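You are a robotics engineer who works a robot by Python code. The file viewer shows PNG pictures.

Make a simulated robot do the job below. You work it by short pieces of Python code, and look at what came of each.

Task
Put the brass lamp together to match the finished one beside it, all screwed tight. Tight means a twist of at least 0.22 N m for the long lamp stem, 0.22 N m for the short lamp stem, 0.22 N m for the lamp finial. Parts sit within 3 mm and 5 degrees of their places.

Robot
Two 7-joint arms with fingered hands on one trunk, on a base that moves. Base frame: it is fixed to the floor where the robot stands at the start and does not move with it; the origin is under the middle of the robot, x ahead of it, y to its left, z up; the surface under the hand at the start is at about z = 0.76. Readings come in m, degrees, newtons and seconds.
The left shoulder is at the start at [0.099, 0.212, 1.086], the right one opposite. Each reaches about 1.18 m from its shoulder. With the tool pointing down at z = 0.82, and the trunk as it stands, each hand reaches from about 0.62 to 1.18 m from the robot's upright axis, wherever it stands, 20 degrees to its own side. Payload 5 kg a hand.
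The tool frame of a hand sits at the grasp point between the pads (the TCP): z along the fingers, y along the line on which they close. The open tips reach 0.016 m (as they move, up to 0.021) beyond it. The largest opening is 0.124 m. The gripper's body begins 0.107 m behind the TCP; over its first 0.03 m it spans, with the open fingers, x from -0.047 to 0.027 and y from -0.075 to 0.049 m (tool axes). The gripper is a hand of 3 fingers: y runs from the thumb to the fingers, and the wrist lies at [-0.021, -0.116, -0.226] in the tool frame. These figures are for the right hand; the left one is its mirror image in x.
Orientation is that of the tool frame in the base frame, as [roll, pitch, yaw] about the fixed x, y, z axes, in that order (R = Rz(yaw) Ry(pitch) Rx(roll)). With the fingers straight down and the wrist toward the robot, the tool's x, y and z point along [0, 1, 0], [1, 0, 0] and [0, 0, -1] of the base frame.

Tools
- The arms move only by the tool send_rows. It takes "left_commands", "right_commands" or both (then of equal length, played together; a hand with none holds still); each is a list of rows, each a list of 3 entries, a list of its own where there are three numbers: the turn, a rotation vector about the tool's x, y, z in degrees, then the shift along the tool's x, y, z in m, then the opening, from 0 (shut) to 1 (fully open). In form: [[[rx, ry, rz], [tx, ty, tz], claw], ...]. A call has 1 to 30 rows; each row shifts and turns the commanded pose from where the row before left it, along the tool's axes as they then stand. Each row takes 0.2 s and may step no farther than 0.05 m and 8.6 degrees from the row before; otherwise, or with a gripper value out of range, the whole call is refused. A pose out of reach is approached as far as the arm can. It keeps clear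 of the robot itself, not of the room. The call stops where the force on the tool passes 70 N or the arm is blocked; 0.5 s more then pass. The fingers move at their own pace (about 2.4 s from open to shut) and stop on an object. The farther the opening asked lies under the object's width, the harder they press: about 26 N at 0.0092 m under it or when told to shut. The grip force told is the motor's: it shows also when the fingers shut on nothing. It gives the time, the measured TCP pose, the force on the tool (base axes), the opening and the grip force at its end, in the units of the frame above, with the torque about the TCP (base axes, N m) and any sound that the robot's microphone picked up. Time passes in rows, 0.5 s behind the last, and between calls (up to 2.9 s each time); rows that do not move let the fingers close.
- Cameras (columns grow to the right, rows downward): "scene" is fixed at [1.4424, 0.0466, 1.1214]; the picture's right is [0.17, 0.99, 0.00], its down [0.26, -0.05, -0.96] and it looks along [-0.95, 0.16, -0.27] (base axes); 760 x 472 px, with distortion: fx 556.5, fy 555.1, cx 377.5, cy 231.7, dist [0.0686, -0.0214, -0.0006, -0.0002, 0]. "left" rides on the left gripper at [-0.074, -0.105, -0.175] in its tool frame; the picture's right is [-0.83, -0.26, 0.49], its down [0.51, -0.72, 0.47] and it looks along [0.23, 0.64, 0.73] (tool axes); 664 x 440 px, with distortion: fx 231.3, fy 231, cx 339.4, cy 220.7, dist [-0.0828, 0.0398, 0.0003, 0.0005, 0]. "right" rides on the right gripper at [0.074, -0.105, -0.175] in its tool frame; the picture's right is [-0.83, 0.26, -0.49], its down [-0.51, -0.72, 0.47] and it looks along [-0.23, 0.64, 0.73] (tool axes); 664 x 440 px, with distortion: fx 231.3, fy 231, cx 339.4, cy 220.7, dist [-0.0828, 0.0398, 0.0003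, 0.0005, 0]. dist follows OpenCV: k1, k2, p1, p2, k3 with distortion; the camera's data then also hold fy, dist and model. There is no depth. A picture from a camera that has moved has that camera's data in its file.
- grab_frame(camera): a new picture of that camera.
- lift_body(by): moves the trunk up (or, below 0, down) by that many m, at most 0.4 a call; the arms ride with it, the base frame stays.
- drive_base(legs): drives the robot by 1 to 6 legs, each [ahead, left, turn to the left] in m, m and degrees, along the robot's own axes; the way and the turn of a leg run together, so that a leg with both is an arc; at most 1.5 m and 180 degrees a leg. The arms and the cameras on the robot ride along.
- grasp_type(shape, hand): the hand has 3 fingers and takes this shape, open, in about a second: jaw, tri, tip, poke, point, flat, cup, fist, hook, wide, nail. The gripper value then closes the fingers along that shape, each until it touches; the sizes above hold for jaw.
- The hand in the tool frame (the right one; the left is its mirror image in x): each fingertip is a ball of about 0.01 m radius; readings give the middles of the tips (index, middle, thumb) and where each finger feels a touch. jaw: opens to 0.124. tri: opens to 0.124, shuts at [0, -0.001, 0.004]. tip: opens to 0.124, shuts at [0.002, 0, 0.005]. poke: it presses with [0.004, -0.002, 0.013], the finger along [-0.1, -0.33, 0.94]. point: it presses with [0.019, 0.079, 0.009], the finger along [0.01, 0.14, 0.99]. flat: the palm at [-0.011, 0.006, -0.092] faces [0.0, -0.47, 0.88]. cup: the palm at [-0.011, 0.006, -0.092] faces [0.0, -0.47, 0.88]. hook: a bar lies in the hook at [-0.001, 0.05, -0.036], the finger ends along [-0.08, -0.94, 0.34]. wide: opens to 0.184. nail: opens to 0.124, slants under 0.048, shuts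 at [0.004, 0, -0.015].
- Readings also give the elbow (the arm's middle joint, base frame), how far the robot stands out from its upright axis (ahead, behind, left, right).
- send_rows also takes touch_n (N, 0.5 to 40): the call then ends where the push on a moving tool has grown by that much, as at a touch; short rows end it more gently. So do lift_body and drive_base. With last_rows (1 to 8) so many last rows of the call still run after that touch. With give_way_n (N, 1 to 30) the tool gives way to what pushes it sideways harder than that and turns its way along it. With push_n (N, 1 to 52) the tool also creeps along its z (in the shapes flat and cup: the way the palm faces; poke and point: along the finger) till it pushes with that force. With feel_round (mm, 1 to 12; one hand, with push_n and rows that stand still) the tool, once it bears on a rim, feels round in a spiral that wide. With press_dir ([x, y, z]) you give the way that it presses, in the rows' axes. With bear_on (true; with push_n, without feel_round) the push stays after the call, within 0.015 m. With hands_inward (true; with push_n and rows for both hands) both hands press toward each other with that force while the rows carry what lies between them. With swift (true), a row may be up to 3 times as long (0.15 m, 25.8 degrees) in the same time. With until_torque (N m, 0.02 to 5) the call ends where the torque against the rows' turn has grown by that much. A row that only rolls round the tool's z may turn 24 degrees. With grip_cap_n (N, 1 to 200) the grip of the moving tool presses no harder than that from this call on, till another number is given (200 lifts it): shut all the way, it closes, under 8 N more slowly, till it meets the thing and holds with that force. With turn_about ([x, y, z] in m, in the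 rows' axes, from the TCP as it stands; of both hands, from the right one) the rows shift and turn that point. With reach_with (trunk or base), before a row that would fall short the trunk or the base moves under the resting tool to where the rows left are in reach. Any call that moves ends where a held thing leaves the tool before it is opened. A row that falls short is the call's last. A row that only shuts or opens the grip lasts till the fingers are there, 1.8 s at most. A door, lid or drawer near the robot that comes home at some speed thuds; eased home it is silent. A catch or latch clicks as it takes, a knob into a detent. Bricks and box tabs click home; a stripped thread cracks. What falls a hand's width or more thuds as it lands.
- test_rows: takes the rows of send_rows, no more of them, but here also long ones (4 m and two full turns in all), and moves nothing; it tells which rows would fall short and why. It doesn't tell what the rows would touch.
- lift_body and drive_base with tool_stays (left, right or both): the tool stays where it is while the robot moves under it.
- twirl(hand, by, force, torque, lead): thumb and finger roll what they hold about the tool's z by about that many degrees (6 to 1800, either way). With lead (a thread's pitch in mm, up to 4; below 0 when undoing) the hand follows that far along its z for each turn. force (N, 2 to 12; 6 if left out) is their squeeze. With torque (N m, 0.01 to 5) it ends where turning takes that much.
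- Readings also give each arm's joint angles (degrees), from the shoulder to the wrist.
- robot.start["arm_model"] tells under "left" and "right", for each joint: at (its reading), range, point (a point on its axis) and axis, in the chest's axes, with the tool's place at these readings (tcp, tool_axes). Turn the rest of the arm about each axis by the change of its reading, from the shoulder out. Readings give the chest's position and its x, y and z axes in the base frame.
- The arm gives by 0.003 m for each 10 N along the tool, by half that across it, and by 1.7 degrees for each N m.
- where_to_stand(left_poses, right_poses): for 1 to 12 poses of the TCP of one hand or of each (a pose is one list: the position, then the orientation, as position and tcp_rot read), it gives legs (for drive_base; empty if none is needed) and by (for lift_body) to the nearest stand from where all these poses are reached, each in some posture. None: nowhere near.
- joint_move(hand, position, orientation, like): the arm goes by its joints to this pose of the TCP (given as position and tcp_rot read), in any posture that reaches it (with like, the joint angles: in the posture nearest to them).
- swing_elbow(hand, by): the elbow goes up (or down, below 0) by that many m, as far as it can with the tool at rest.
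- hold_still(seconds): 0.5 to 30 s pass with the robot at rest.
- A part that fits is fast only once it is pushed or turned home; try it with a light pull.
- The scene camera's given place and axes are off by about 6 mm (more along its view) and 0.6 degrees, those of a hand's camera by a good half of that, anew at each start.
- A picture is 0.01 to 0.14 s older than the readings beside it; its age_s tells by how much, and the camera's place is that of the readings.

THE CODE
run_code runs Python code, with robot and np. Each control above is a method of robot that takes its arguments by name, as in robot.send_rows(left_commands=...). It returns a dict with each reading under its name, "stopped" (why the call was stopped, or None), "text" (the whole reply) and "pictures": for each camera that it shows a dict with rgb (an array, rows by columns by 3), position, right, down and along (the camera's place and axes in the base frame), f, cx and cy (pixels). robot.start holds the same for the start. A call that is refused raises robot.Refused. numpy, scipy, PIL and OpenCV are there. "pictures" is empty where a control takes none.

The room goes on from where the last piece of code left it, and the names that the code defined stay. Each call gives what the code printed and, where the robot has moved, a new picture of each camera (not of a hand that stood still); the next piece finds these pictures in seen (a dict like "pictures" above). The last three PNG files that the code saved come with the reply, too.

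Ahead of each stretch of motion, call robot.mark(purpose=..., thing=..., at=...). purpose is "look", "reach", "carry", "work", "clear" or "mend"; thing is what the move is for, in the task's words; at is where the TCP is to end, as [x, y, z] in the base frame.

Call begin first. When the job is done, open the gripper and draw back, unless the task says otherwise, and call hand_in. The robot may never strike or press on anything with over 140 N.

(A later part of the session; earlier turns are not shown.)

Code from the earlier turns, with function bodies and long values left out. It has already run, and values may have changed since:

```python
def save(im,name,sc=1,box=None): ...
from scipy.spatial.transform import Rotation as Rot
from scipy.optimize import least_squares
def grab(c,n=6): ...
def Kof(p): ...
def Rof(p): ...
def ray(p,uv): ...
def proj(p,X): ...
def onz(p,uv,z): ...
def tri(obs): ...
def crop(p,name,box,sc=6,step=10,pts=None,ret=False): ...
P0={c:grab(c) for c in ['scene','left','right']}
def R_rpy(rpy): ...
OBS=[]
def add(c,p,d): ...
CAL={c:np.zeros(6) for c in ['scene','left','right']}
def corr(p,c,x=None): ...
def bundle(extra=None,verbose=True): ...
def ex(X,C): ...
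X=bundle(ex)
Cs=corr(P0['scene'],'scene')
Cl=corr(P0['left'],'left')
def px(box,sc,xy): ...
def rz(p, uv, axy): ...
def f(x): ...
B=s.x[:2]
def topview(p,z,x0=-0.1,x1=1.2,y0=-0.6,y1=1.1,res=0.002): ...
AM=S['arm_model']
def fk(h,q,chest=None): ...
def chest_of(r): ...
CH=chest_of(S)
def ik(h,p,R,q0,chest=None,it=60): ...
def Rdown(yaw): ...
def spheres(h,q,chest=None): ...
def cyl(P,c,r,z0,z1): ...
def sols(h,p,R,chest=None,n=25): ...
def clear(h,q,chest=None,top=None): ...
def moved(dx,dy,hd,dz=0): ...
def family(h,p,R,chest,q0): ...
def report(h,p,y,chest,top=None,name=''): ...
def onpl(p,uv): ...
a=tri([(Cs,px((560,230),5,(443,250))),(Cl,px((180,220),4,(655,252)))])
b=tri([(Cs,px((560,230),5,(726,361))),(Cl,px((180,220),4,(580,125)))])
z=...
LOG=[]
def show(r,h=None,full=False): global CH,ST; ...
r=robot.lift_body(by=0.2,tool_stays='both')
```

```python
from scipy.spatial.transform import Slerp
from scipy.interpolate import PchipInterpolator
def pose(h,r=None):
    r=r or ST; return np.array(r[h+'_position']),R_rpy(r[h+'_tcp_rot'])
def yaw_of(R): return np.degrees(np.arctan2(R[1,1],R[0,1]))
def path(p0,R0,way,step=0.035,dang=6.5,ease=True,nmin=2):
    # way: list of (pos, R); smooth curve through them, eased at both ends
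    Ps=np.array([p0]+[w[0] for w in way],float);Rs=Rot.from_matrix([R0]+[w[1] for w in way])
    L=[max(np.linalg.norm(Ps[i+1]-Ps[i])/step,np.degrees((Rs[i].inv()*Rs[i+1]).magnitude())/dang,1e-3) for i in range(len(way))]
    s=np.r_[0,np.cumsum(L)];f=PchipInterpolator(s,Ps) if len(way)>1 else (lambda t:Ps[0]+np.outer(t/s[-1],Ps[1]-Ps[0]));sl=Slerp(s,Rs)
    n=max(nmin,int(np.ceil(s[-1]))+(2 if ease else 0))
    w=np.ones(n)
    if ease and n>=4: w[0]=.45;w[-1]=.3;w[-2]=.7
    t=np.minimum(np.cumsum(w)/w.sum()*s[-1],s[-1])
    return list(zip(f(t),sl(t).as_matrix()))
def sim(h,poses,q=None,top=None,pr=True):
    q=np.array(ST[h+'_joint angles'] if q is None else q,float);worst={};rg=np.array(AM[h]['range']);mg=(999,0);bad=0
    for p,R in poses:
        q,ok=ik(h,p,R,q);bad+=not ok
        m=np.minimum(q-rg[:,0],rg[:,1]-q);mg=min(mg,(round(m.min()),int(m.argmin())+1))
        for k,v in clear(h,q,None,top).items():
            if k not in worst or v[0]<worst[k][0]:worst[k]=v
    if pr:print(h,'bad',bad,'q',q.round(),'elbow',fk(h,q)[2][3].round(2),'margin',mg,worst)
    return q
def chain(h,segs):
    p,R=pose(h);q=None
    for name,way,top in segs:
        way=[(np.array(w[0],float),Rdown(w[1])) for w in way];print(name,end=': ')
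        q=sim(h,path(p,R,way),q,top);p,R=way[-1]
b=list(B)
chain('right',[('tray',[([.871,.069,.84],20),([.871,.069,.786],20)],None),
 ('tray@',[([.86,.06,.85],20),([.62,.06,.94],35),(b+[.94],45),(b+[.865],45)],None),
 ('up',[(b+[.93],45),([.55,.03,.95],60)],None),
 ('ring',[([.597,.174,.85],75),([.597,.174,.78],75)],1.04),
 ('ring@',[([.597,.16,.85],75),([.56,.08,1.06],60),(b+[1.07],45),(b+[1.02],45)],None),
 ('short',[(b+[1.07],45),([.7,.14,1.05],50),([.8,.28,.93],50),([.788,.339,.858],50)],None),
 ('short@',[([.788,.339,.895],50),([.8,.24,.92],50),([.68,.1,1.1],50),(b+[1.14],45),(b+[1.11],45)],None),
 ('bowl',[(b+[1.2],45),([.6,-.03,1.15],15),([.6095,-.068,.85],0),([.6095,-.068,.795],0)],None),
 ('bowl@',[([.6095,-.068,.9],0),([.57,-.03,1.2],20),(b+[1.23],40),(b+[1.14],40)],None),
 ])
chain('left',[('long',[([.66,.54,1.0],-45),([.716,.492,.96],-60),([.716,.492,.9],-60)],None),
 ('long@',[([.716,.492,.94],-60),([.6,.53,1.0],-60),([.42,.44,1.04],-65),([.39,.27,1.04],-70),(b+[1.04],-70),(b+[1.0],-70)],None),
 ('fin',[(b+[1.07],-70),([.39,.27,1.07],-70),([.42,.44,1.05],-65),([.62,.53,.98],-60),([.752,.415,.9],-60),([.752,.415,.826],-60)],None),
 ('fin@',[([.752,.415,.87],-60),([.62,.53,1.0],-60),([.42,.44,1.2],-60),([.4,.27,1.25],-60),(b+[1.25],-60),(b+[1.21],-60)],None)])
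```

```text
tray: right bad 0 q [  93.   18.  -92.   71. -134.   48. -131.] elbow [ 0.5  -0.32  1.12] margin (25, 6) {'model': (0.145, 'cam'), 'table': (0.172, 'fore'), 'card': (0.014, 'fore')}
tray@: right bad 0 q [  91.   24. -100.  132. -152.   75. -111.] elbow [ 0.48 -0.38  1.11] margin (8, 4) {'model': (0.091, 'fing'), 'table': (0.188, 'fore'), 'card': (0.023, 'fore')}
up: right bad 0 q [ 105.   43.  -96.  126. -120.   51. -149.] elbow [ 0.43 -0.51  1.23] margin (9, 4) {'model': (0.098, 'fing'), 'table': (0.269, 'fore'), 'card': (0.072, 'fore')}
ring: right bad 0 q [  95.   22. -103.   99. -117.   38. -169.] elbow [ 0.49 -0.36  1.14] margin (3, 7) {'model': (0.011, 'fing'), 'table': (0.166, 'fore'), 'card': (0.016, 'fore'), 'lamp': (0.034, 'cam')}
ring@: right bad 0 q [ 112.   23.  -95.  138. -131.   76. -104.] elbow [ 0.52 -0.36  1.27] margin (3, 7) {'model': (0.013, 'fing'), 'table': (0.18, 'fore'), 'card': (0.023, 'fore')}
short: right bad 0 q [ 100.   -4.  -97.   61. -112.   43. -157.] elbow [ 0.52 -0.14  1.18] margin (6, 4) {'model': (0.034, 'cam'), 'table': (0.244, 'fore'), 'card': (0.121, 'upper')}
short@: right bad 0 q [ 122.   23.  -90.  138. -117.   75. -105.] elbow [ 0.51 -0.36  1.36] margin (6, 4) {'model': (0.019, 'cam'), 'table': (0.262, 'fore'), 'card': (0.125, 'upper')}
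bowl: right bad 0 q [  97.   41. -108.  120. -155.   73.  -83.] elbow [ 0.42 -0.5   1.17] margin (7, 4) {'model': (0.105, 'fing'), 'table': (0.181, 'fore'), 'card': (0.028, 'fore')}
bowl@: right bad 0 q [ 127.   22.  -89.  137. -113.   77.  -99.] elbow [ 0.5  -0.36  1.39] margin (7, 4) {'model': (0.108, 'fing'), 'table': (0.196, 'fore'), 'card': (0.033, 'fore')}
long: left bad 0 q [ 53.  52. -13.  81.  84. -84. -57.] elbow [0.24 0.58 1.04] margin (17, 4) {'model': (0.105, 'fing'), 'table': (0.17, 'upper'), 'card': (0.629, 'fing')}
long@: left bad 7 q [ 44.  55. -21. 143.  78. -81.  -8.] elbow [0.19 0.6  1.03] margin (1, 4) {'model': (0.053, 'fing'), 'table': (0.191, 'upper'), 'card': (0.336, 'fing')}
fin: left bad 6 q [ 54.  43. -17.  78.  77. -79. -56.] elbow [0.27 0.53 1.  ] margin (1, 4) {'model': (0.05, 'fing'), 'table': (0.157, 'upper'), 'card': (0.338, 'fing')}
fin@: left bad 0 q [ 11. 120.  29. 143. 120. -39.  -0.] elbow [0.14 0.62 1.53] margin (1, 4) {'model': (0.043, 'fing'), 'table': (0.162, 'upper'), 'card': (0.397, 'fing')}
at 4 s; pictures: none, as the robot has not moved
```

```python
CH0=chest_of(ST)
def swing(h,q,dz):
    t,R,pts,ax=fk(h,q);z1=pts[3][2]+dz;q=np.array(q,float)
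    for k in range(60):
        t_,Rt,pts,ax=fk(h,q);J=np.r_[np.cross(ax,t_-pts).T,0.3*ax.T];nv=np.linalg.svd(J)[2][-1]
        g=fk(h,q+nv)[2][3][2]-pts[3][2];e=z1-pts[3][2]
        if abs(e)<1e-3:break
        q,_=ik(h,t,R,q+nv*np.clip(e/g,-4,4))
    return q
def chain(h,segs,q=None,p=None,R=None):
    if p is None:p,R=pose(h)
    for name,way,top in segs:
        way=[(np.array(w[0],float),Rdown(w[1])) for w in way];print(name,end=': ')
        q=sim(h,path(p,R,way),q,top);p,R=way[-1]
RS=[('tray',[([.871,.069,.84],10),([.871,.069,.786],10)],None),
 ('tray@',[([.86,.06,.85],10),([.62,.06,.94],25),(b+[.94],35),(b+[.865],35)],None),
 ('up',[(b+[.93],35),([.55,.05,.95],60)],None),
 ('ring',[([.597,.174,.85],70),([.597,.174,.78],70)],1.04),
 ('ring@',[([.597,.16,.85],70),([.56,.08,1.06],60),(b+[1.07],45),(b+[1.02],45)],None),
 ('short',[(b+[1.07],45),([.7,.14,1.05],50),([.8,.28,.93],50),([.788,.339,.858],50)],None),
 ('short@',[([.788,.339,.885],50),([.8,.24,.91],50),([.68,.1,1.1],50),(b+[1.14],45),(b+[1.11],45)],None),
 ('bowl',[(b+[1.2],45),([.6,-.03,1.15],15),([.6095,-.068,.85],0),([.6095,-.068,.795],0)],None),
 ('bowl@',[([.6095,-.068,.9],0),([.57,-.03,1.2],20),(b+[1.23],40),(b+[1.14],40)],None)]
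LS=[('long',[([.66,.54,1.0],-45),([.716,.492,.96],-60),([.716,.492,.9],-60)],None),
 ('long@',[([.716,.492,.94],-60),([.6,.53,1.0],-60),([.42,.44,1.04],-65),([.39,.27,1.04],-70),(b+[1.04],-70),(b+[1.0],-70)],None),
 ('fin',[(b+[1.07],-70),([.39,.27,1.07],-70),([.42,.44,1.05],-65),([.62,.53,.98],-60),([.752,.415,.9],-60),([.752,.415,.826],-60)],None),
 ('fin@',[([.752,.415,.87],-60),([.62,.53,1.0],-60),([.42,.44,1.2],-60),([.4,.27,1.25],-60),(b+[1.25],-60),(b+[1.21],-60)],None)]
for back in (0.06,0.09):
  CH=(CH0[0]-[back,0,0],CH0[1]);print('BACK',back)
  for up in (0,0.1):
    q=swing('right',ik('right',*pose('right'),ST['right_joint angles'])[0],up);print('up',up,q.round());chain('right',RS,q)
  chain('left',LS,ik('left',*pose('left'),ST['left_joint angles'])[0])
CH=CH0
```

```text
d 0 q [  92.   24.  -98.  126. -151.   76. -106.] elbow [ 0.42 -0.37  1.12] margin (13, 5) {'model': (0.093, 'fing'), 'table': (0.188, 'fore'), 'card': (0.032, 'fore')}
up: right bad 0 q [ 106.   39.  -96.  117. -115.   49. -155.] elbow [ 0.39 -0.48  1.23] margin (15, 4) {'model': (0.1, 'fing'), 'table': (0.268, 'fore'), 'card': (0.109, 'fore')}
ring: right bad 0 q [  96.   20. -102.   91. -113.   37. -171.] elbow [ 0.44 -0.34  1.14] margin (1, 7) {'model': (0.013, 'fing'), 'table': (0.166, 'fore'), 'card': (0.037, 'fore'), 'lamp': (0.024, 'cam')}
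ring@: right bad 0 q [ 113.   25.  -96.  131. -128.   70. -111.] elbow [ 0.45 -0.38  1.28] margin (1, 7) {'model': (0.016, 'fing'), 'table': (0.18, 'fore'), 'card': (0.042, 'fore')}
short: right bad 3 q [ 105.  -10. -107.   45.  -90.   36. -171.] elbow [ 0.46 -0.09  1.21] margin (1, 7) {'model': (0.034, 'cam'), 'table': (0.243, 'fore'), 'card': (0.155, 'upper')}
short@: right bad 0 q [ 138.   23. -105.  131. -113.   56. -105.] elbow [ 0.42 -0.37  1.47] margin (1, 7) {'model': (0.026, 'cam'), 'table': (0.261, 'fore'), 'card': (0.173, 'fore')}
bowl: right bad 0 q [ 112.   34. -124.  112. -148.   61.  -75.] elbow [ 0.41 -0.46  1.26] margin (13, 4) {'model': (0.105, 'fing'), 'table': (0.181, 'fore'), 'card': (0.046, 'fore')}
bowl@: right bad 0 q [ 143.   22. -106.  131. -109.   57. -101.] elbow [ 0.4  -0.36  1.5 ] margin (13, 4) {'model': (0.108, 'fing'), 'table': (0.196, 'fore'), 'card': (0.054, 'fore')}
up 0.1 [ 125.   24. -100.  103. -118.   76.  -96.]
tray: right bad 0 q [ 101.   10. -107.   57. -124.   43. -121.] elbow [ 0.47 -0.26  1.18] margin (33, 2) {'model': (0.142, 'cam'), 'table': (0.172, 'fore'), 'card': (0.063, 'fore')}
tray@: right bad 0 q [ 106.   20. -111.  126. -148.   69.  -93.] elbow [ 0.46 -0.35  1.21] margin (14, 4) {'model': (0.093, 'fing'), 'table': (0.188, 'fore'), 'card': (0.071, 'fore')}
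up: right bad 0 q [ 123.   35. -117.  117. -113.   35. -145.] elbow [ 0.41 -0.46  1.34] margin (15, 4) {'model': (0.1, 'fing'), 'table': (0.268, 'fore'), 'card': (0.144, 'fore')}
ring: right bad 0 q [ 109.   15. -120.   91. -109.   23. -161.] elbow [ 0.47 -0.31  1.23] margin (10, 7) {'model': (0.013, 'fing'), 'table': (0.166, 'fore'), 'card': (0.086, 'fore'), 'lamp': (0.024, 'cam')}
ring@: right bad 0 q [ 130.   21. -112.  131. -127.   56.  -99.] elbow [ 0.44 -0.35  1.41] margin (10, 7) {'model': (0.016, 'fing'), 'table': (0.18, 'fore'), 'card': (0.094, 'fore')}
short: right bad 3 q [ 105.  -10. -107.   45.  -90.   36. -171.] elbow [ 0.46 -0.09  1.21] margin (1, 7) {'model': (0.034, 'cam'), 'table': (0.243, 'fore'), 'card': (0.187, 'upper')}
short@: right bad 0 q [ 138.   23. -105.  131. -113.   56. -105.] elbow [ 0.42 -0.37  1.47] margin (1, 7) {'model': (0.026, 'cam'), 'table': (0.261, 'fore'), 'card': (0.173, 'fore')}
bowl: right bad 0 q [ 112.   34. -124.  112. -148.   61.  -75.] elbow [ 0.41 -0.46  1.26] margin (13, 4) {'model': (0.105, 'fing'), 'table': (0.181, 'fore'), 'card': (0.046, 'fore')}
bowl@: right bad 0 q [ 143.   22. -106.  131. -109.   57. -101.] elbow [ 0.4  -0.36  1.5 ] margin (13, 4) {'model': (0.108, 'fing'), 'table': (0.196, 'fore'), 'card': (0.054, 'fore')}
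long: left bad 0 q [ 63.  47. -19.  70.  81. -85. -61.] elbow [0.24 0.55 1.05] margin (23, 4) {'model': (0.105, 'fing'), 'table': (0.201, 'upper'), 'card': (0.629, 'fing')}
long@: left bad 0 q [ 52.  54. -27. 136.  78. -79. -10.] elbow [0.17 0.59 1.04] margin (6, 4) {'model': (0.053, 'fing'), 'table': (0.203, 'upper'), 'card': (0.337, 'fing')}
fin: left bad 0 q [ 66.  43. -31.  66.  83. -74. -60.] elbow [0.27 0.53 1.04] margin (6, 4) {'model': (0.051, 'fing'), 'table': (0.202, 'upper'), 'card': (0.339, 'fing')}
fin@: left bad 0 q [ 11. 132.  22. 135. 136. -29. -18.] elbow [0.1  0.56 1.6 ] margin (9, 4) {'model': (0.043, 'fing'), 'table': (0.207, 'upper'), 'card': (0.397, 'fing')}
BACK 0.09
up 0 [ 111.   23.  -83.   98. -127.   86. -106.]
tray: right bad 0 q [  94.    7.  -89.   48. -130.   47. -134.] elbow [ 0.42 -0.23  1.13] margin (30, 2) {'model': (0.142, 'cam'), 'table': (0.172, 'fore'), 'card': (0.048, 'fore')}
tray@: right bad 0 q [  92.   24.  -97.  123. -149.   74. -109.] elbow [ 0.39 -0.37  1.12] margin (15, 5) {'model': (0.093, 'fing'), 'table': (0.188, 'fore'), 'card': (0.05, 'fore')}
up: right bad 0 q [ 105.   38.  -94.  113. -112.   49. -159.] elbow [ 0.37 -0.48  1.23] margin (13, 7) {'model': (0.1, 'fing'), 'table': (0.268, 'fore'), 'card': (0.13, 'fore')}
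ring: right bad 0 q [ 108.   14. -118.   86. -100.   24. -171.] elbow [ 0.44 -0.3   1.23] margin (1, 7) {'model': (0.013, 'fing'), 'table': (0.166, 'fore'), 'card': (0.089, 'fore'), 'lamp': (0.024, 'cam')}
ring@: right bad 0 q [ 131.   22. -112.  128. -125.   53. -103.] elbow [ 0.41 -0.36  1.41] margin (1, 7) {'model': (0.015, 'fing'), 'table': (0.18, 'fore'), 'card': (0.096, 'fore')}
short: right bad 7 q [ 111.  -12. -126.   38.  -71.   30. -171.] elbow [ 0.43 -0.09  1.24] margin (1, 7) {'model': (0.066, 'cam'), 'table': (0.248, 'fore'), 'card': (0.199, 'fore')}
short@: right bad 7 q [ 134.   24. -103.  128. -112.   57. -111.] elbow [ 0.39 -0.38  1.44] margin (1, 7) {'model': (0.05, 'cam'), 'table': (0.265, 'fore'), 'card': (0.182, 'fore')}
bowl: right bad 0 q [ 110.   34. -120.  108. -147.   60.  -80.] elbow [ 0.38 -0.46  1.24] margin (17, 4) {'model': (0.105, 'fing'), 'table': (0.181, 'fore'), 'card': (0.05, 'fore')}
bowl@: right bad 0 q [ 139.   24. -103.  127. -109.   59. -106.] elbow [ 0.38 -0.37  1.48] margin (17, 4) {'model': (0.108, 'fing'), 'table': (0.196, 'fore'), 'card': (0.057, 'fore')}
up 0.1 [ 125.   23. -101.   98. -117.   74.  -98.]
tray: right bad 0 q [ 100.    6. -106.   48. -118.   41. -128.] elbow [ 0.44 -0.23  1.17] margin (29, 2) {'model': (0.142, 'cam'), 'table': (0.172, 'fore'), 'card': (0.073, 'fore')}
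tray@: right bad 0 q [ 106.   21. -111.  123. -147.   66.  -96.] elbow [ 0.42 -0.35  1.22] margin (17, 5) {'model': (0.093, 'fing'), 'table': (0.188, 'fore'), 'card': (0.078, 'fore')}
up: right bad 0 q [ 123.   34. -116.  113. -108.   33. -151.] elbow [ 0.38 -0.45  1.34] margin (18, 4) {'model': (0.1, 'fing'), 'table': (0.268, 'fore'), 'card': (0.158, 'fore')}
ring: right bad 0 q [ 108.   14. -118.   86. -100.   23. -171.] elbow [ 0.44 -0.3   1.23] margin (1, 7) {'model': (0.013, 'fing'), 'table': (0.166, 'fore'), 'card': (0.089, 'fore'), 'lamp': (0.024, 'cam')}
ring@: right bad 0 q [ 131.   22. -112.  128. -125.   53. -103.] elbow [ 0.41 -0.36  1.41] margin (1, 7) {'model': (0.015, 'fing'), 'table': (0.18, 'fore'), 'card': (0.097, 'fore')}
short: right bad 7 q [ 111.  -12. -126.   38.  -71.   30. -171.] elbow [ 0.43 -0.09  1.24] margin (1, 7) {'model': (0.066, 'cam'), 'table': (0.248, 'fore'), 'card': (0.199, 'fore')}
short@: right bad 7 q [ 134.   24. -103.  128. -112.   57. -111.] elbow [ 0.39 -0.38  1.44] margin (1, 7) {'model': (0.05, 'cam'), 'table': (0.265, 'fore'), 'card': (0.182, 'fore')}
bowl: right bad 0 q [ 110.   34. -120.  108. -147.   60.  -80.] elbow [ 0.38 -0.46  1.24] margin (17, 4) {'model': (0.105, 'fing'), 'table': (0.181, 'fore'), 'card': (0.05, 'fore')}
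bowl@: right bad 0 q [ 139.   24. -103.  127. -109.   59. -106.] elbow [ 0.38 -0.37  1.48] margin (17, 4) {'model': (0.108, 'fing'), 'table': (0.196, 'fore'), 'card': (0.057, 'fore')}
long: left bad 0 q [ 68.  44. -21.  63.  80. -85. -63.] elbow [0.24 0.54 1.06] margin (26, 6) {'model': (0.105, 'fing'), 'table': (0.22, 'upper'), 'card': (0.629, 'fing')}
long@: left bad 0 q [ 53.  51. -27. 132.  78. -82. -13.] elbow [0.16 0.57 1.03] margin (10, 4) {'model': (0.053, 'fing'), 'table': (0.191, 'upper'), 'card': (0.337, 'fing')}
fin: left bad 0 q [ 70.  39. -30.  58.  80. -76. -63.] elbow [0.27 0.5  1.05] margin (10, 4) {'model': (0.05, 'fing'), 'table': (0.198, 'upper'), 'card': (0.339, 'fing')}
fin@: left bad 0 q [  3. 129.  29. 131. 129. -34. -13.] elbow [0.11 0.58 1.57] margin (13, 4) {'model': (0.043, 'fing'), 'table': (0.21, 'upper'), 'card': (0.397, 'fing')}
at 4 s; pictures: none, as the robot has not moved
```

```python
print(robot.test_rows(right_commands=[[[0,0,-40],[0,0.1,0],1]])['text'])
def rows_from(p,R,poses,g):
    rows=[];g=np.broadcast_to(g,len(poses))
    for (p1,R1),gg in zip(poses,g):
        rows.append([np.degrees(Rot.from_matrix(R.T@R1).as_rotvec()).round(4).tolist(),(R.T@(p1-p)).round(6).tolist(),float(gg)]);p,R=p1,R1
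    return rows
r=robot.drive_base(legs=[[-0.05,0,0]],tool_stays='both');show(r);print(r['robot x, y, heading'],r['chest position'])
r=robot.swing_elbow(hand='right',by=0.08);show(r,'right')
r=robot.grasp_type(shape='tri',hand='right');show(r,'right');print(r['right_fingertips'])
```

```text
every row is in reach
right fingertips at the last pose, as now bent (base frame): [[0.839, 0.119, 1.091], [0.856, 0.1, 1.09], [0.735, 0.02, 1.093]]
t 5.5 stopped None
left [0.4735, 0.5517, 1.0473] [-179.9, 0.1, 90.1] F [0.2, -0.1, 0.1] T [0.01, 0.0, 0.01] gap 0.1235 grip 0.2 
   q [11.9, 55.4, 36.4, 123.5, 62.1, -88.9, 9.9] elbow [-0.008, 0.6167, 1.0289] {'model': (0.13, 'fing'), 'table': (0.19, 'upper'), 'card': (0.684, 'upper')}
right [0.6912, 0.067, 1.0938] [-180.0, 0.0, 90.0] F [0.0, -0.9, 1.0] T [0.02, 0.01, 0.0] gap 0.1238 grip 0.0 
   q [111.0, 24.8, -83.2, 104.4, -126.6, 88.7, -102.1] elbow [0.4607, -0.3797, 1.2703] {'model': (0.147, 'cam'), 'table': (0.433, 'upper'), 'card': (0.205, 'fore')}
[-0.0481, -0.0049, 0.2] [-0.0066, 0.0004, 1.2925]
t 6.8 stopped None
right [0.6907, 0.067, 1.0942] [179.9, 0.0, 90.0] F [-0.4, -0.1, -0.4] T [-0.03, 0.03, 0.0] gap 0.1238 grip 0.0 
   q [120.8, 24.9, -95.7, 104.3, -120.2, 80.2, -96.6] elbow [0.4535, -0.3838, 1.3437] {'model': (0.148, 'cam'), 'table': (0.448, 'upper'), 'card': (0.254, 'fore')}
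t 7.7 stopped None
right [0.6911, 0.0663, 1.0953] [179.9, 0.0, 90.0] F [-0.1, 0.4, 0.9] T [-0.04, 0.0, 0.01] gap 0.1225 grip 0.1 
   q [120.8, 24.9, -95.6, 104.3, -120.2, 80.2, -96.6] elbow [0.4535, -0.3838, 1.3437] {'model': (0.148, 'cam'), 'table': (0.448, 'upper'), 'card': (0.255, 'fore')}
[[0.0119, 0.07, 0.0032], [-0.0129, 0.0728, 0.0044], [0.0005, -0.0717, 0.0021]]
at 8 s; pictures: scene
```

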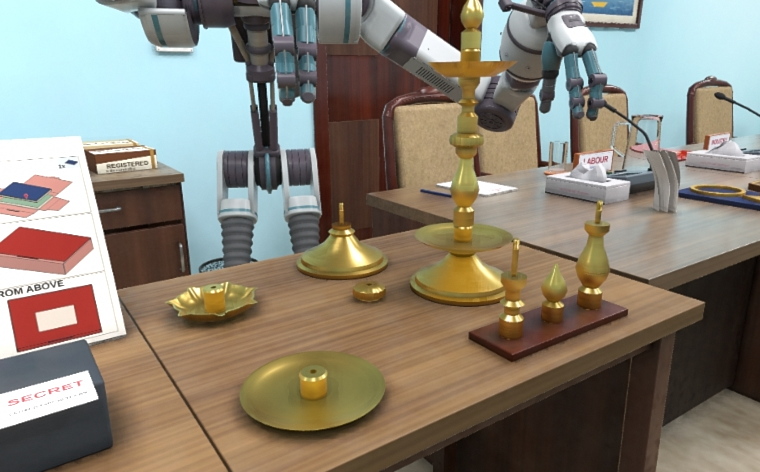

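```python
GR={'left':1.0,'right':1.0}
def plan(h,way,g=None,step=0.04,dang=6.5,ease=True,nmin=2,top=None,check=True):
    p,R=pose(h)
    way=[(np.array(w[0],float),Rdown(w[1]) if np.isscalar(w[1]) else w[1]) for w in way]
    for k in range(6):
        ps=path(p,R,way,step,dang,ease,nmin)
        rows=rows_from(p,R,ps,GR[h] if g is None else g)
        if max(np.linalg.norm(x[1]) for x in rows)<0.0495 and max(np.linalg.norm(x[0]) for x in rows)<8.5:break
        step*=0.92;dang*=0.92
    if check:
        sim(h,ps,top=top);print(len(rows),'rows;',robot.test_rows(**{h+'_commands':rows})['text'].split('\n')[0])
    return rows
def run(h,rows,**kw):
    r=robot.send_rows(**{h+'_commands':rows},**kw);GR[h]=rows[-1][2];show(r,h);return r
rows=plan('right',[([.85,.069,.93],8),([.871,.069,.85],10)],g=0.45)
r=run('right',rows);print(r['right_fingertips'])
P1={c:grab(c) for c in ['scene','right']}
crop(P1['right'],'a.png',(200,170,420,400),5)
crop(P1['scene'],'b.png',(230,230,400,440),5)
```

```text
right bad 0 q [ 103.   13. -101.   65. -125.   50. -121.] elbow [ 0.48 -0.29  1.2 ] margin (36, 2) {'model': (0.144, 'cam'), 'table': (0.236, 'fore'), 'card': (0.088, 'fore')}
10 rows; every row is in reach
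t 10.1 stopped None
right [0.8706, 0.0677, 0.8494] [-179.9, -0.3, 100.0] F [-0.9, 0.4, 0.3] T [0.02, -0.01, -0.03] gap 0.0557 grip 0.0 
   q [102.8, 13.5, -100.9, 64.8, -125.4, 49.8, -121.5] elbow [0.4756, -0.2901, 1.1964] {'model': (0.201, 'cam'), 'table': (0.236, 'fore'), 'card': (0.086, 'fore')}
  * right joints allow a turn about the tool's z of : [80.0, -30.0]
[[0.0129, 0.0375, 0.0054], [-0.0128, 0.0366, 0.005], [0.0006, -0.038, 0.0041]]
at 10 s; pictures: scene, right, a.png, b.png
```

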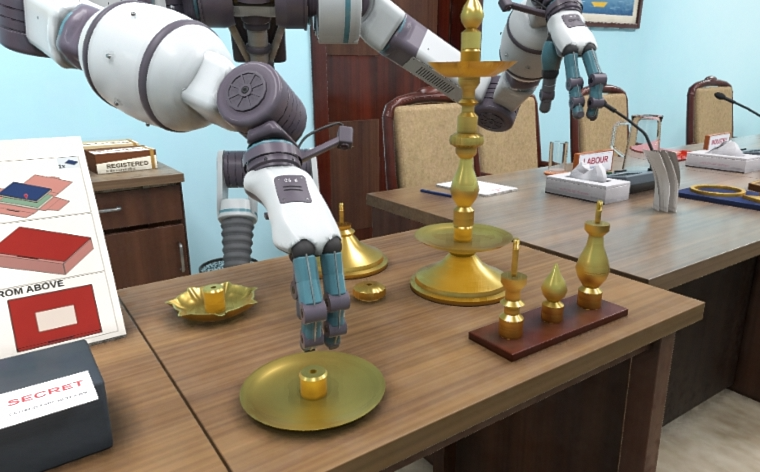

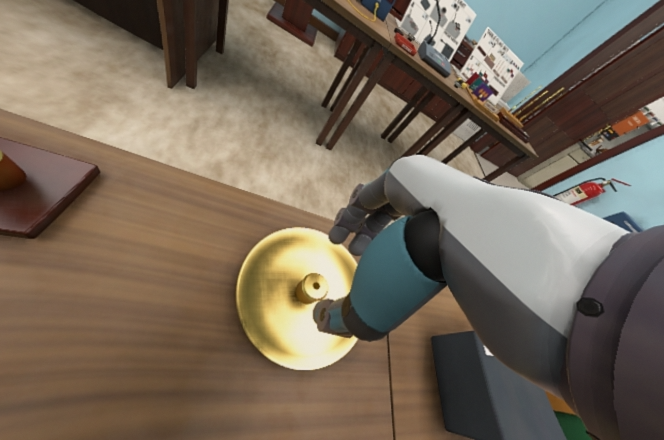

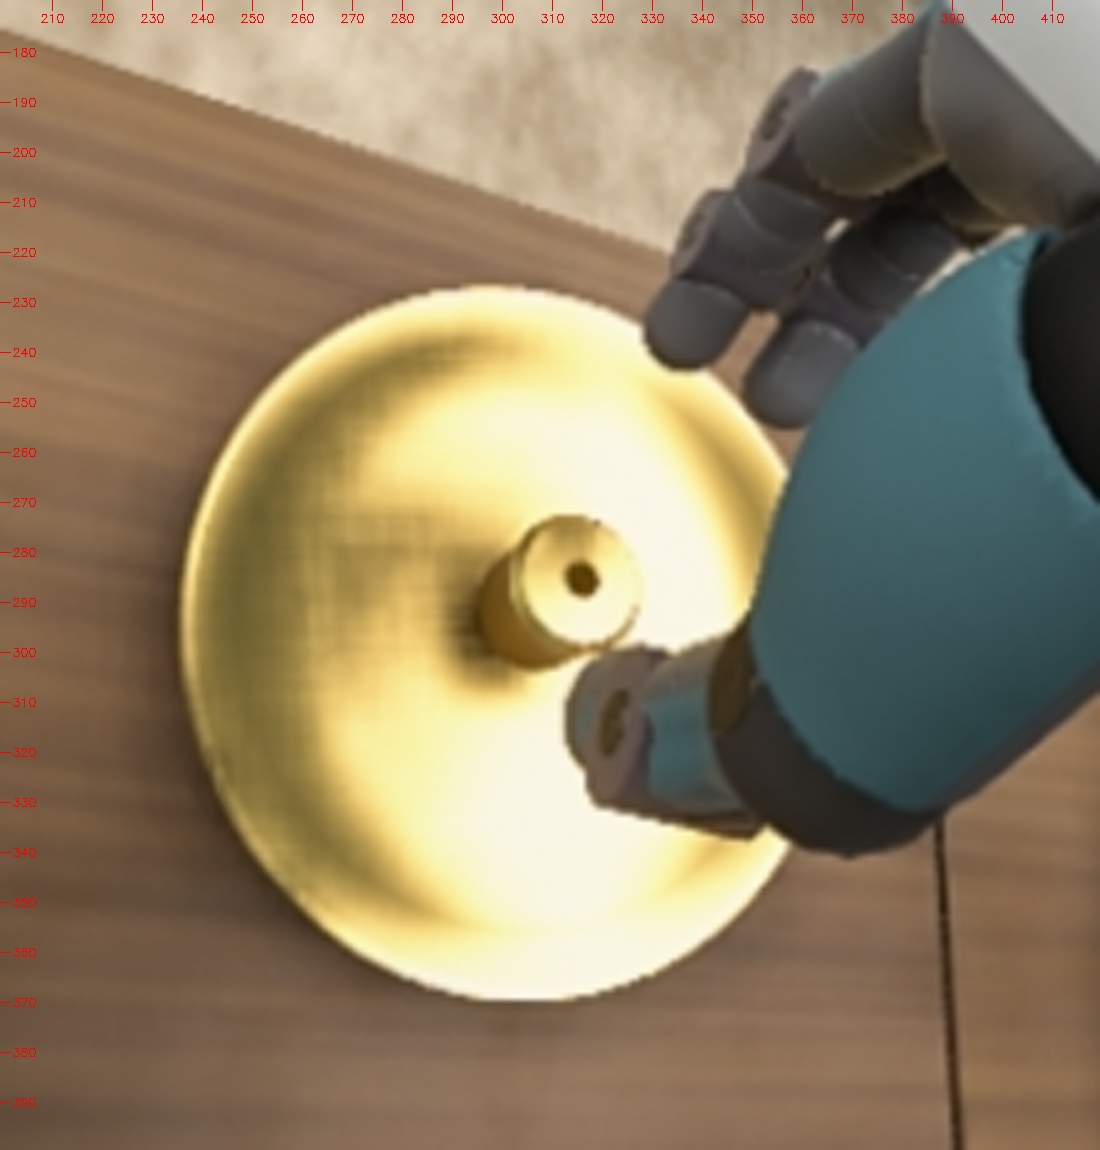

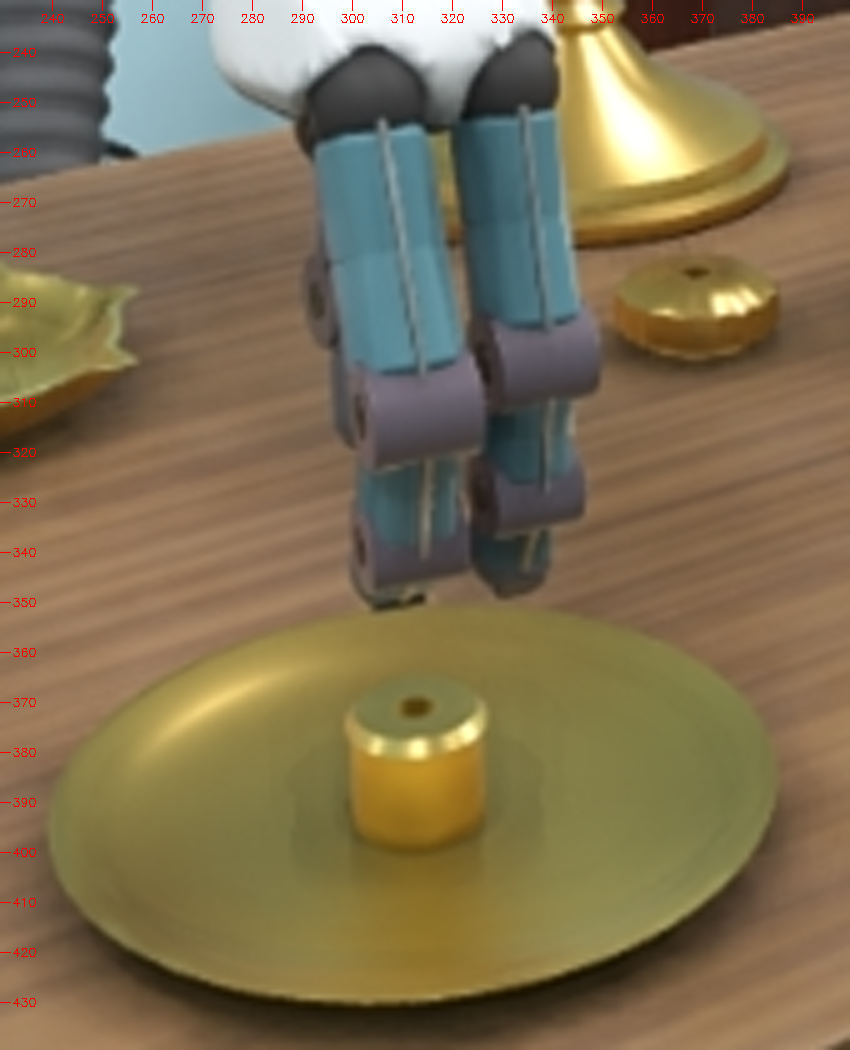

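```python
def ballpts(p,c,r=0.01,n=40):
    d=c-p['position'];d/=np.linalg.norm(d);a=np.cross(d,[0,0,1.]);a/=np.linalg.norm(a);b_=np.cross(d,a)
    t=np.linspace(0,2*np.pi,n,endpoint=False);return proj(p,c+r*(np.outer(np.cos(t),a)+np.outer(np.sin(t),b_)))
def circ(p,c,r,n=40):
    t=np.linspace(0,2*np.pi,n,endpoint=False);return proj(p,np.array(c)+r*np.c_[np.cos(t),np.sin(t),0*t])
def tips(h,r=None):
    r=r or ST;p,R=pose(h,r);return np.array(r[h+'_fingertips'])@R.T+p
def blob(p,uv,rad=5,dark=True):
    g=p['rgb'].astype(float).sum(2);u,v=int(round(uv[0])),int(round(uv[1]));w=g[v-rad:v+rad+1,u-rad:u+rad+1]
    if not dark:w=-w
    yy,xx=np.mgrid[-rad:rad+1,-rad:rad+1];m=np.hypot(xx,yy)<=rad+.3
    bg=np.percentile(w[m&(np.hypot(xx,yy)>rad-1)],25);k=np.clip((bg-w)/(bg-w.min())-.15,0,.6)*m
    return (u+(k*xx).sum()/k.sum(),v+(k*yy).sum()/k.sum())
print(blob(P1['right'],(315.8,285.2),6))
c=corr(P1['right'],'right')
crop(P1['right'],'a.png',(295,205,385,335),10,pts=np.vstack([ballpts(c,t) for t in tips('right')]+[circ(c,X['tray'],.004,12)]))
crop(P1['right'],'b.png',(0,130,120,250),8,pts=proj(c,[X['c1'],X['c2']]))
ST1=ST
```

```text
(np.float64(315.7994483899505), np.float64(285.0326652296686))
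at 10 s; pictures: a.png, b.png
```

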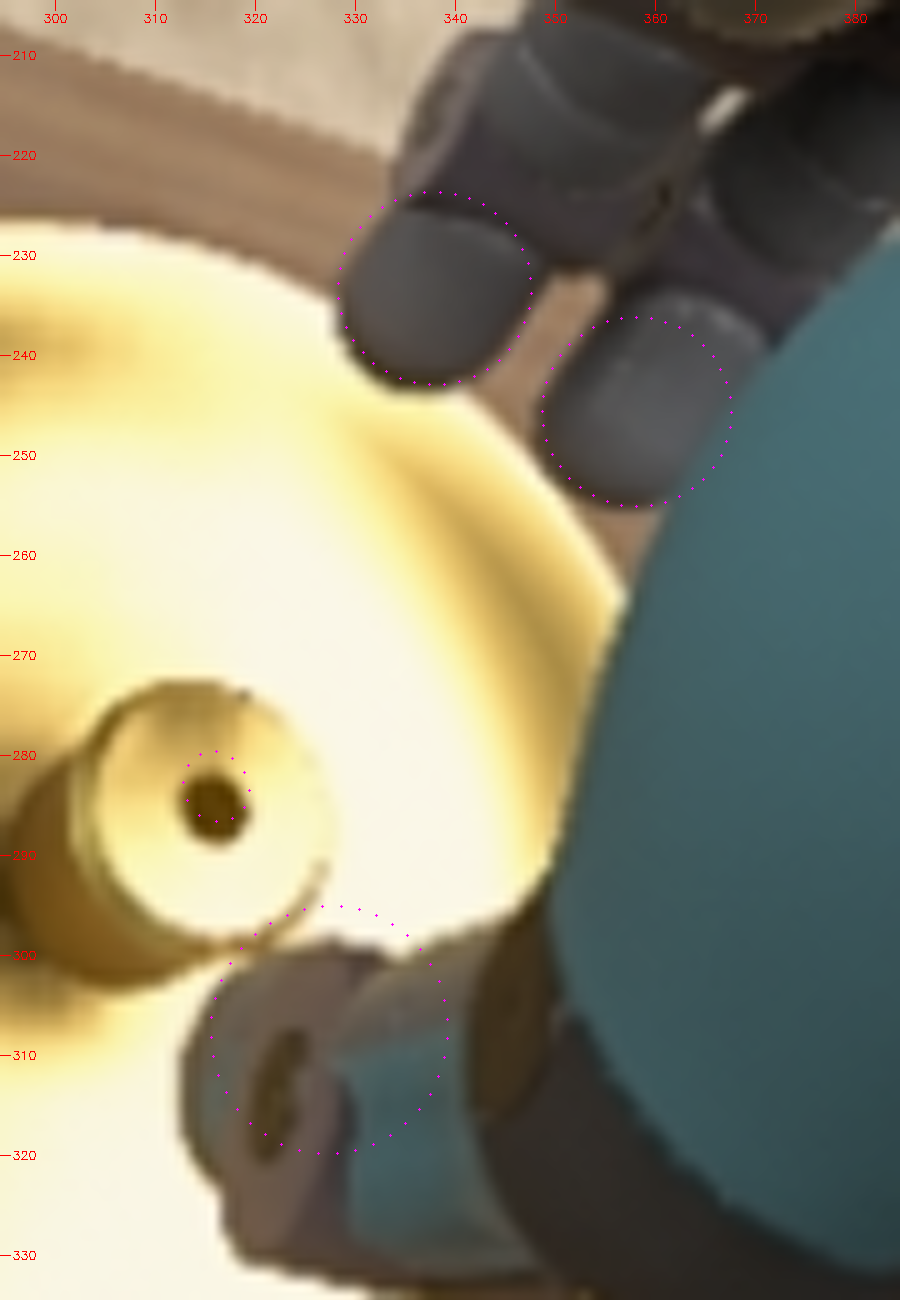

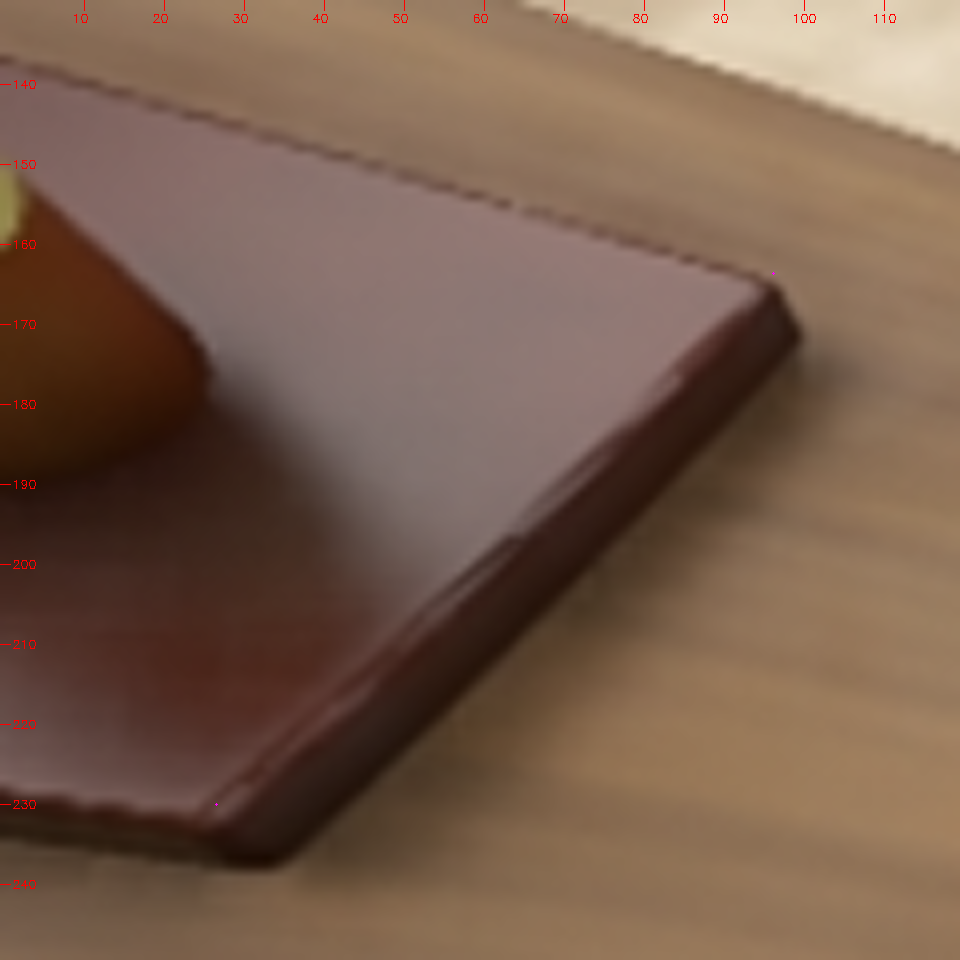

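```python
KNOWN=[] # (cam, picture, xyz, uv, sigma)
def extra(X,C):
    r=ex(X,C)
    r+=[(X['c1'][2]-0.010-0.76)/0.004]
    return r
def bundle(verbose=True,only=None):
    names=sorted({o[2] for o in OBS}); cams=['scene','left','right']
    pics=[]
    for o in OBS:
        if o[0]!='scene' and not any(o[1] is p for p in pics): pics.append(o[1])
    X0=[]
    for n in names:
        ob=[(corr(o[1],o[0]),o[3]) for o in OBS if o[2]==n]
        X0.append(X[n] if n in X else (tri(ob)[0] if len(ob)>1 else onz(*ob[0],0.8)))
    sig={'scene':np.array([.004,.004,.007,.007,.007,.007]),'left':np.array([.002,.002,.003,.004,.004,.004]),'right':np.array([.002,.002,.003,.004,.004,.004])}
    n0=18+6*len(pics);ps=np.array([.0005]*3+[.001]*3)
    groups={}
    for c,p,n,uv in OBS: groups.setdefault(id(p),[c,p,[],[]]);groups[id(p)][2].append(n);groups[id(p)][3].append(uv)
    pidx={id(p):i for i,p in enumerate(pics)}
    def cam(x,c,p):
        i=cams.index(c);d=x[6*i:6*i+6]
        if id(p) in pidx: j=pidx[id(p)];d=d+x[18+6*j:24+6*j]
        return corr(p,c,d)
    def f(x):
        r=[];Xd=dict(zip(names,x[n0:].reshape(-1,3)))
        for i,c in enumerate(cams): r+=list(x[6*i:6*i+6]/sig[c])
        r+=list((x[18:n0].reshape(-1,6)/ps).ravel())
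        for c,p,ns,uvs in groups.values(): r+=list(((proj(cam(x,c,p),[Xd[n] for n in ns])-np.array(uvs))/(0.3 if c=='scene' else 0.4)).ravel())
        for c,p,xyz,uv,sg in KNOWN:
            i=cams.index(c);r+=list((proj(corr(p,c,x[6*i:6*i+6]),xyz)[0]-uv)/sg)
        r+=extra(Xd,None)
        return np.array(r)
    s=least_squares(f,np.r_[np.concatenate([CAL[c] for c in cams]),np.zeros(6*len(pics)),np.ravel(X0)],x_scale=0.003)
    sd=np.sqrt(np.diag(np.linalg.pinv(s.jac.T@s.jac)))
    for i,c in enumerate(cams): CAL[c]=s.x[6*i:6*i+6]
    Xd=dict(zip(names,s.x[n0:].reshape(-1,3)))
    if verbose:
        print(CAL,'chi2',2*s.cost,len(s.fun)-len(s.x))
        for j,n in enumerate(names):
            if only and n not in only:continue
            print(n,Xd[n],(sd[n0+3*j:n0+3+3*j]*1000).round(1),[(o[0][0],np.round(proj(cam(s.x,o[0],o[1]),Xd[n])[0]-o[3],1).tolist()) for o in OBS if o[2]==n])
    X.update(Xd);return Xd
add('right',P1['right'],dict(tray=(315.8,285.05),c2=px((0,130),8,(778,284)),c1=px((0,130),8,(215,828))))
T=tips('right',ST1)
KNOWN+=[('right',P1['right'],T[0],(336.9,233.7),1.0),('right',P1['right'],T[1],(357.8,246.0),1.0)]
_=bundle()
```

```text
{'scene': array([ 0.0014,  0.0035,  0.0022,  0.0086,  0.0077, -0.003 ]), 'left': array([ 0.0009,  0.0005,  0.0007, -0.0004, -0.0013, -0.0008]), 'right': array([ 0.0017, -0.0015, -0.0008,  0.004 , -0.0009, -0.0029])} chi2 16.778718022025934 40
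bowl [ 0.6092 -0.0702  0.8013] [1.6 1.5 2.3] [('s', [0.0, 0.0]), ('r', [0.0, 0.0])]
c1 [0.7701 0.2853 0.772 ] [1.5 1.1 1.9] [('s', [-0.0, -0.0]), ('r', [-0.1, 0.3]), ('l', [0.3, -0.1]), ('r', [0.0, -0.2])]
c2 [0.8407 0.3187 0.772 ] [1.6 1.1 1.9] [('s', [-0.0, 0.1]), ('r', [0.0, -0.4]), ('r', [-0.1, 0.2])]
c3 [0.7348 0.5432 0.772 ] [1.9 1.7 1.9] [('s', [-0.1, 0.0]), ('l', [-0.3, -0.0])]
ft [0.7522 0.4142 0.859 ] [1.6 1.2 1.8] [('s', [-0.1, 0.1]), ('r', [-0.1, -0.2]), ('l', [-0.0, -0.0])]
ls [0.7163 0.4913 0.9033] [1.8 1.4 1.7] [('s', [0.0, 0.0]), ('l', [0.0, -0.2])]
lt [0.7163 0.4914 0.937 ] [1.8 1.4 1.7] [('s', [-0.0, -0.1]), ('l', [0.1, 0.2])]
ring [0.5969 0.1729 0.7839] [1.5 1.2 2.1] [('s', [-0.0, -0.0]), ('r', [-0.0, 0.1]), ('l', [-0.1, -0.0])]
ss [0.7881 0.3376 0.8582] [1.6 1.  1.7] [('s', [0.2, 0.0]), ('r', [0.3, -0.0]), ('l', [0.0, -0.2])]
st [0.7883 0.3377 0.9089] [1.6 1.  1.6] [('s', [-0.0, -0.2]), ('r', [-0.0, 0.1]), ('l', [0.2, 0.4])]
tray [0.8711 0.0673 0.7911] [1.6 1.  1.9] [('s', [0.1, 0.0]), ('r', [-0.0, 0.3]), ('l', [-0.1, -0.1]), ('r', [0.1, -0.0])]
at 10 s; pictures: none, as the robot has not moved
```

```python
R=Rdown(10);tgt=np.r_[X['tray'][:2],0.786]-R[:,1]*0.001
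rows=plan('right',[(tgt,10)],g=0.38,step=0.02)
r=run('right',rows)
r=run('right',[[[0,0,0],[0,0,0],0.0]],grip_cap_n=20);print(r['right_fingertips'])
P2={c:grab(c) for c in ['scene','right']};ST2=ST
crop(P2['right'],'a.png',(290,215,400,335),9)
crop(P2['scene'],'b.png',(230,300,400,440),6)
```

```text
right bad 0 q [  99.   11. -102.   60. -128.   46. -121.] elbow [ 0.47 -0.27  1.16] margin (34, 2) {'model': (0.194, 'cam'), 'table': (0.172, 'fore'), 'card': (0.049, 'fore')}
6 rows; every row is in reach
t 11.7 stopped None
right [0.8703, 0.0676, 0.7873] [179.9, 0.3, 99.9] F [1.0, 1.1, 3.9] T [-0.03, -0.14, 0.02] gap 0.0467 grip 0.0 
   q [98.7, 11.3, -102.3, 59.8, -128.3, 45.8, -120.8] elbow [0.4699, -0.2702, 1.165] {'model': (0.192, 'cam'), 'table': (0.173, 'fore'), 'card': (0.051, 'fore')}
  * right_touch : [None, [-0.0187, 0.0311, 0.0159], None]
  * right joints allow a turn about the tool's z of : [70.0, -20.0]
t 12.8 stopped None
right [0.8706, 0.0673, 0.7871] [179.8, 0.4, 100.1] F [1.3, 0.9, 4.1] T [-0.04, -0.1, 0.02] gap 0.0313 grip 0.1 
   q [98.7, 11.4, -102.3, 59.8, -128.5, 45.8, -120.6] elbow [0.47, -0.2745, 1.1636] {'model': (0.193, 'cam'), 'table': (0.173, 'fore'), 'card': (0.051, 'fore')}
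  * left_mean force : [0.1, -0.01, 0.12]
  * right_mean force : [0.76, 0.2, 4.19]
  * right_touch : [None, [-0.0177, 0.0188, 0.0156], None]
  * right joints allow a turn about the tool's z of : [70.0, -20.0]
[[0.0122, 0.0197, 0.0045], [-0.0132, 0.0217, 0.0049], [-0.0002, -0.0317, 0.004]]
at 14 s; pictures: scene, right, a.png, b.png
```

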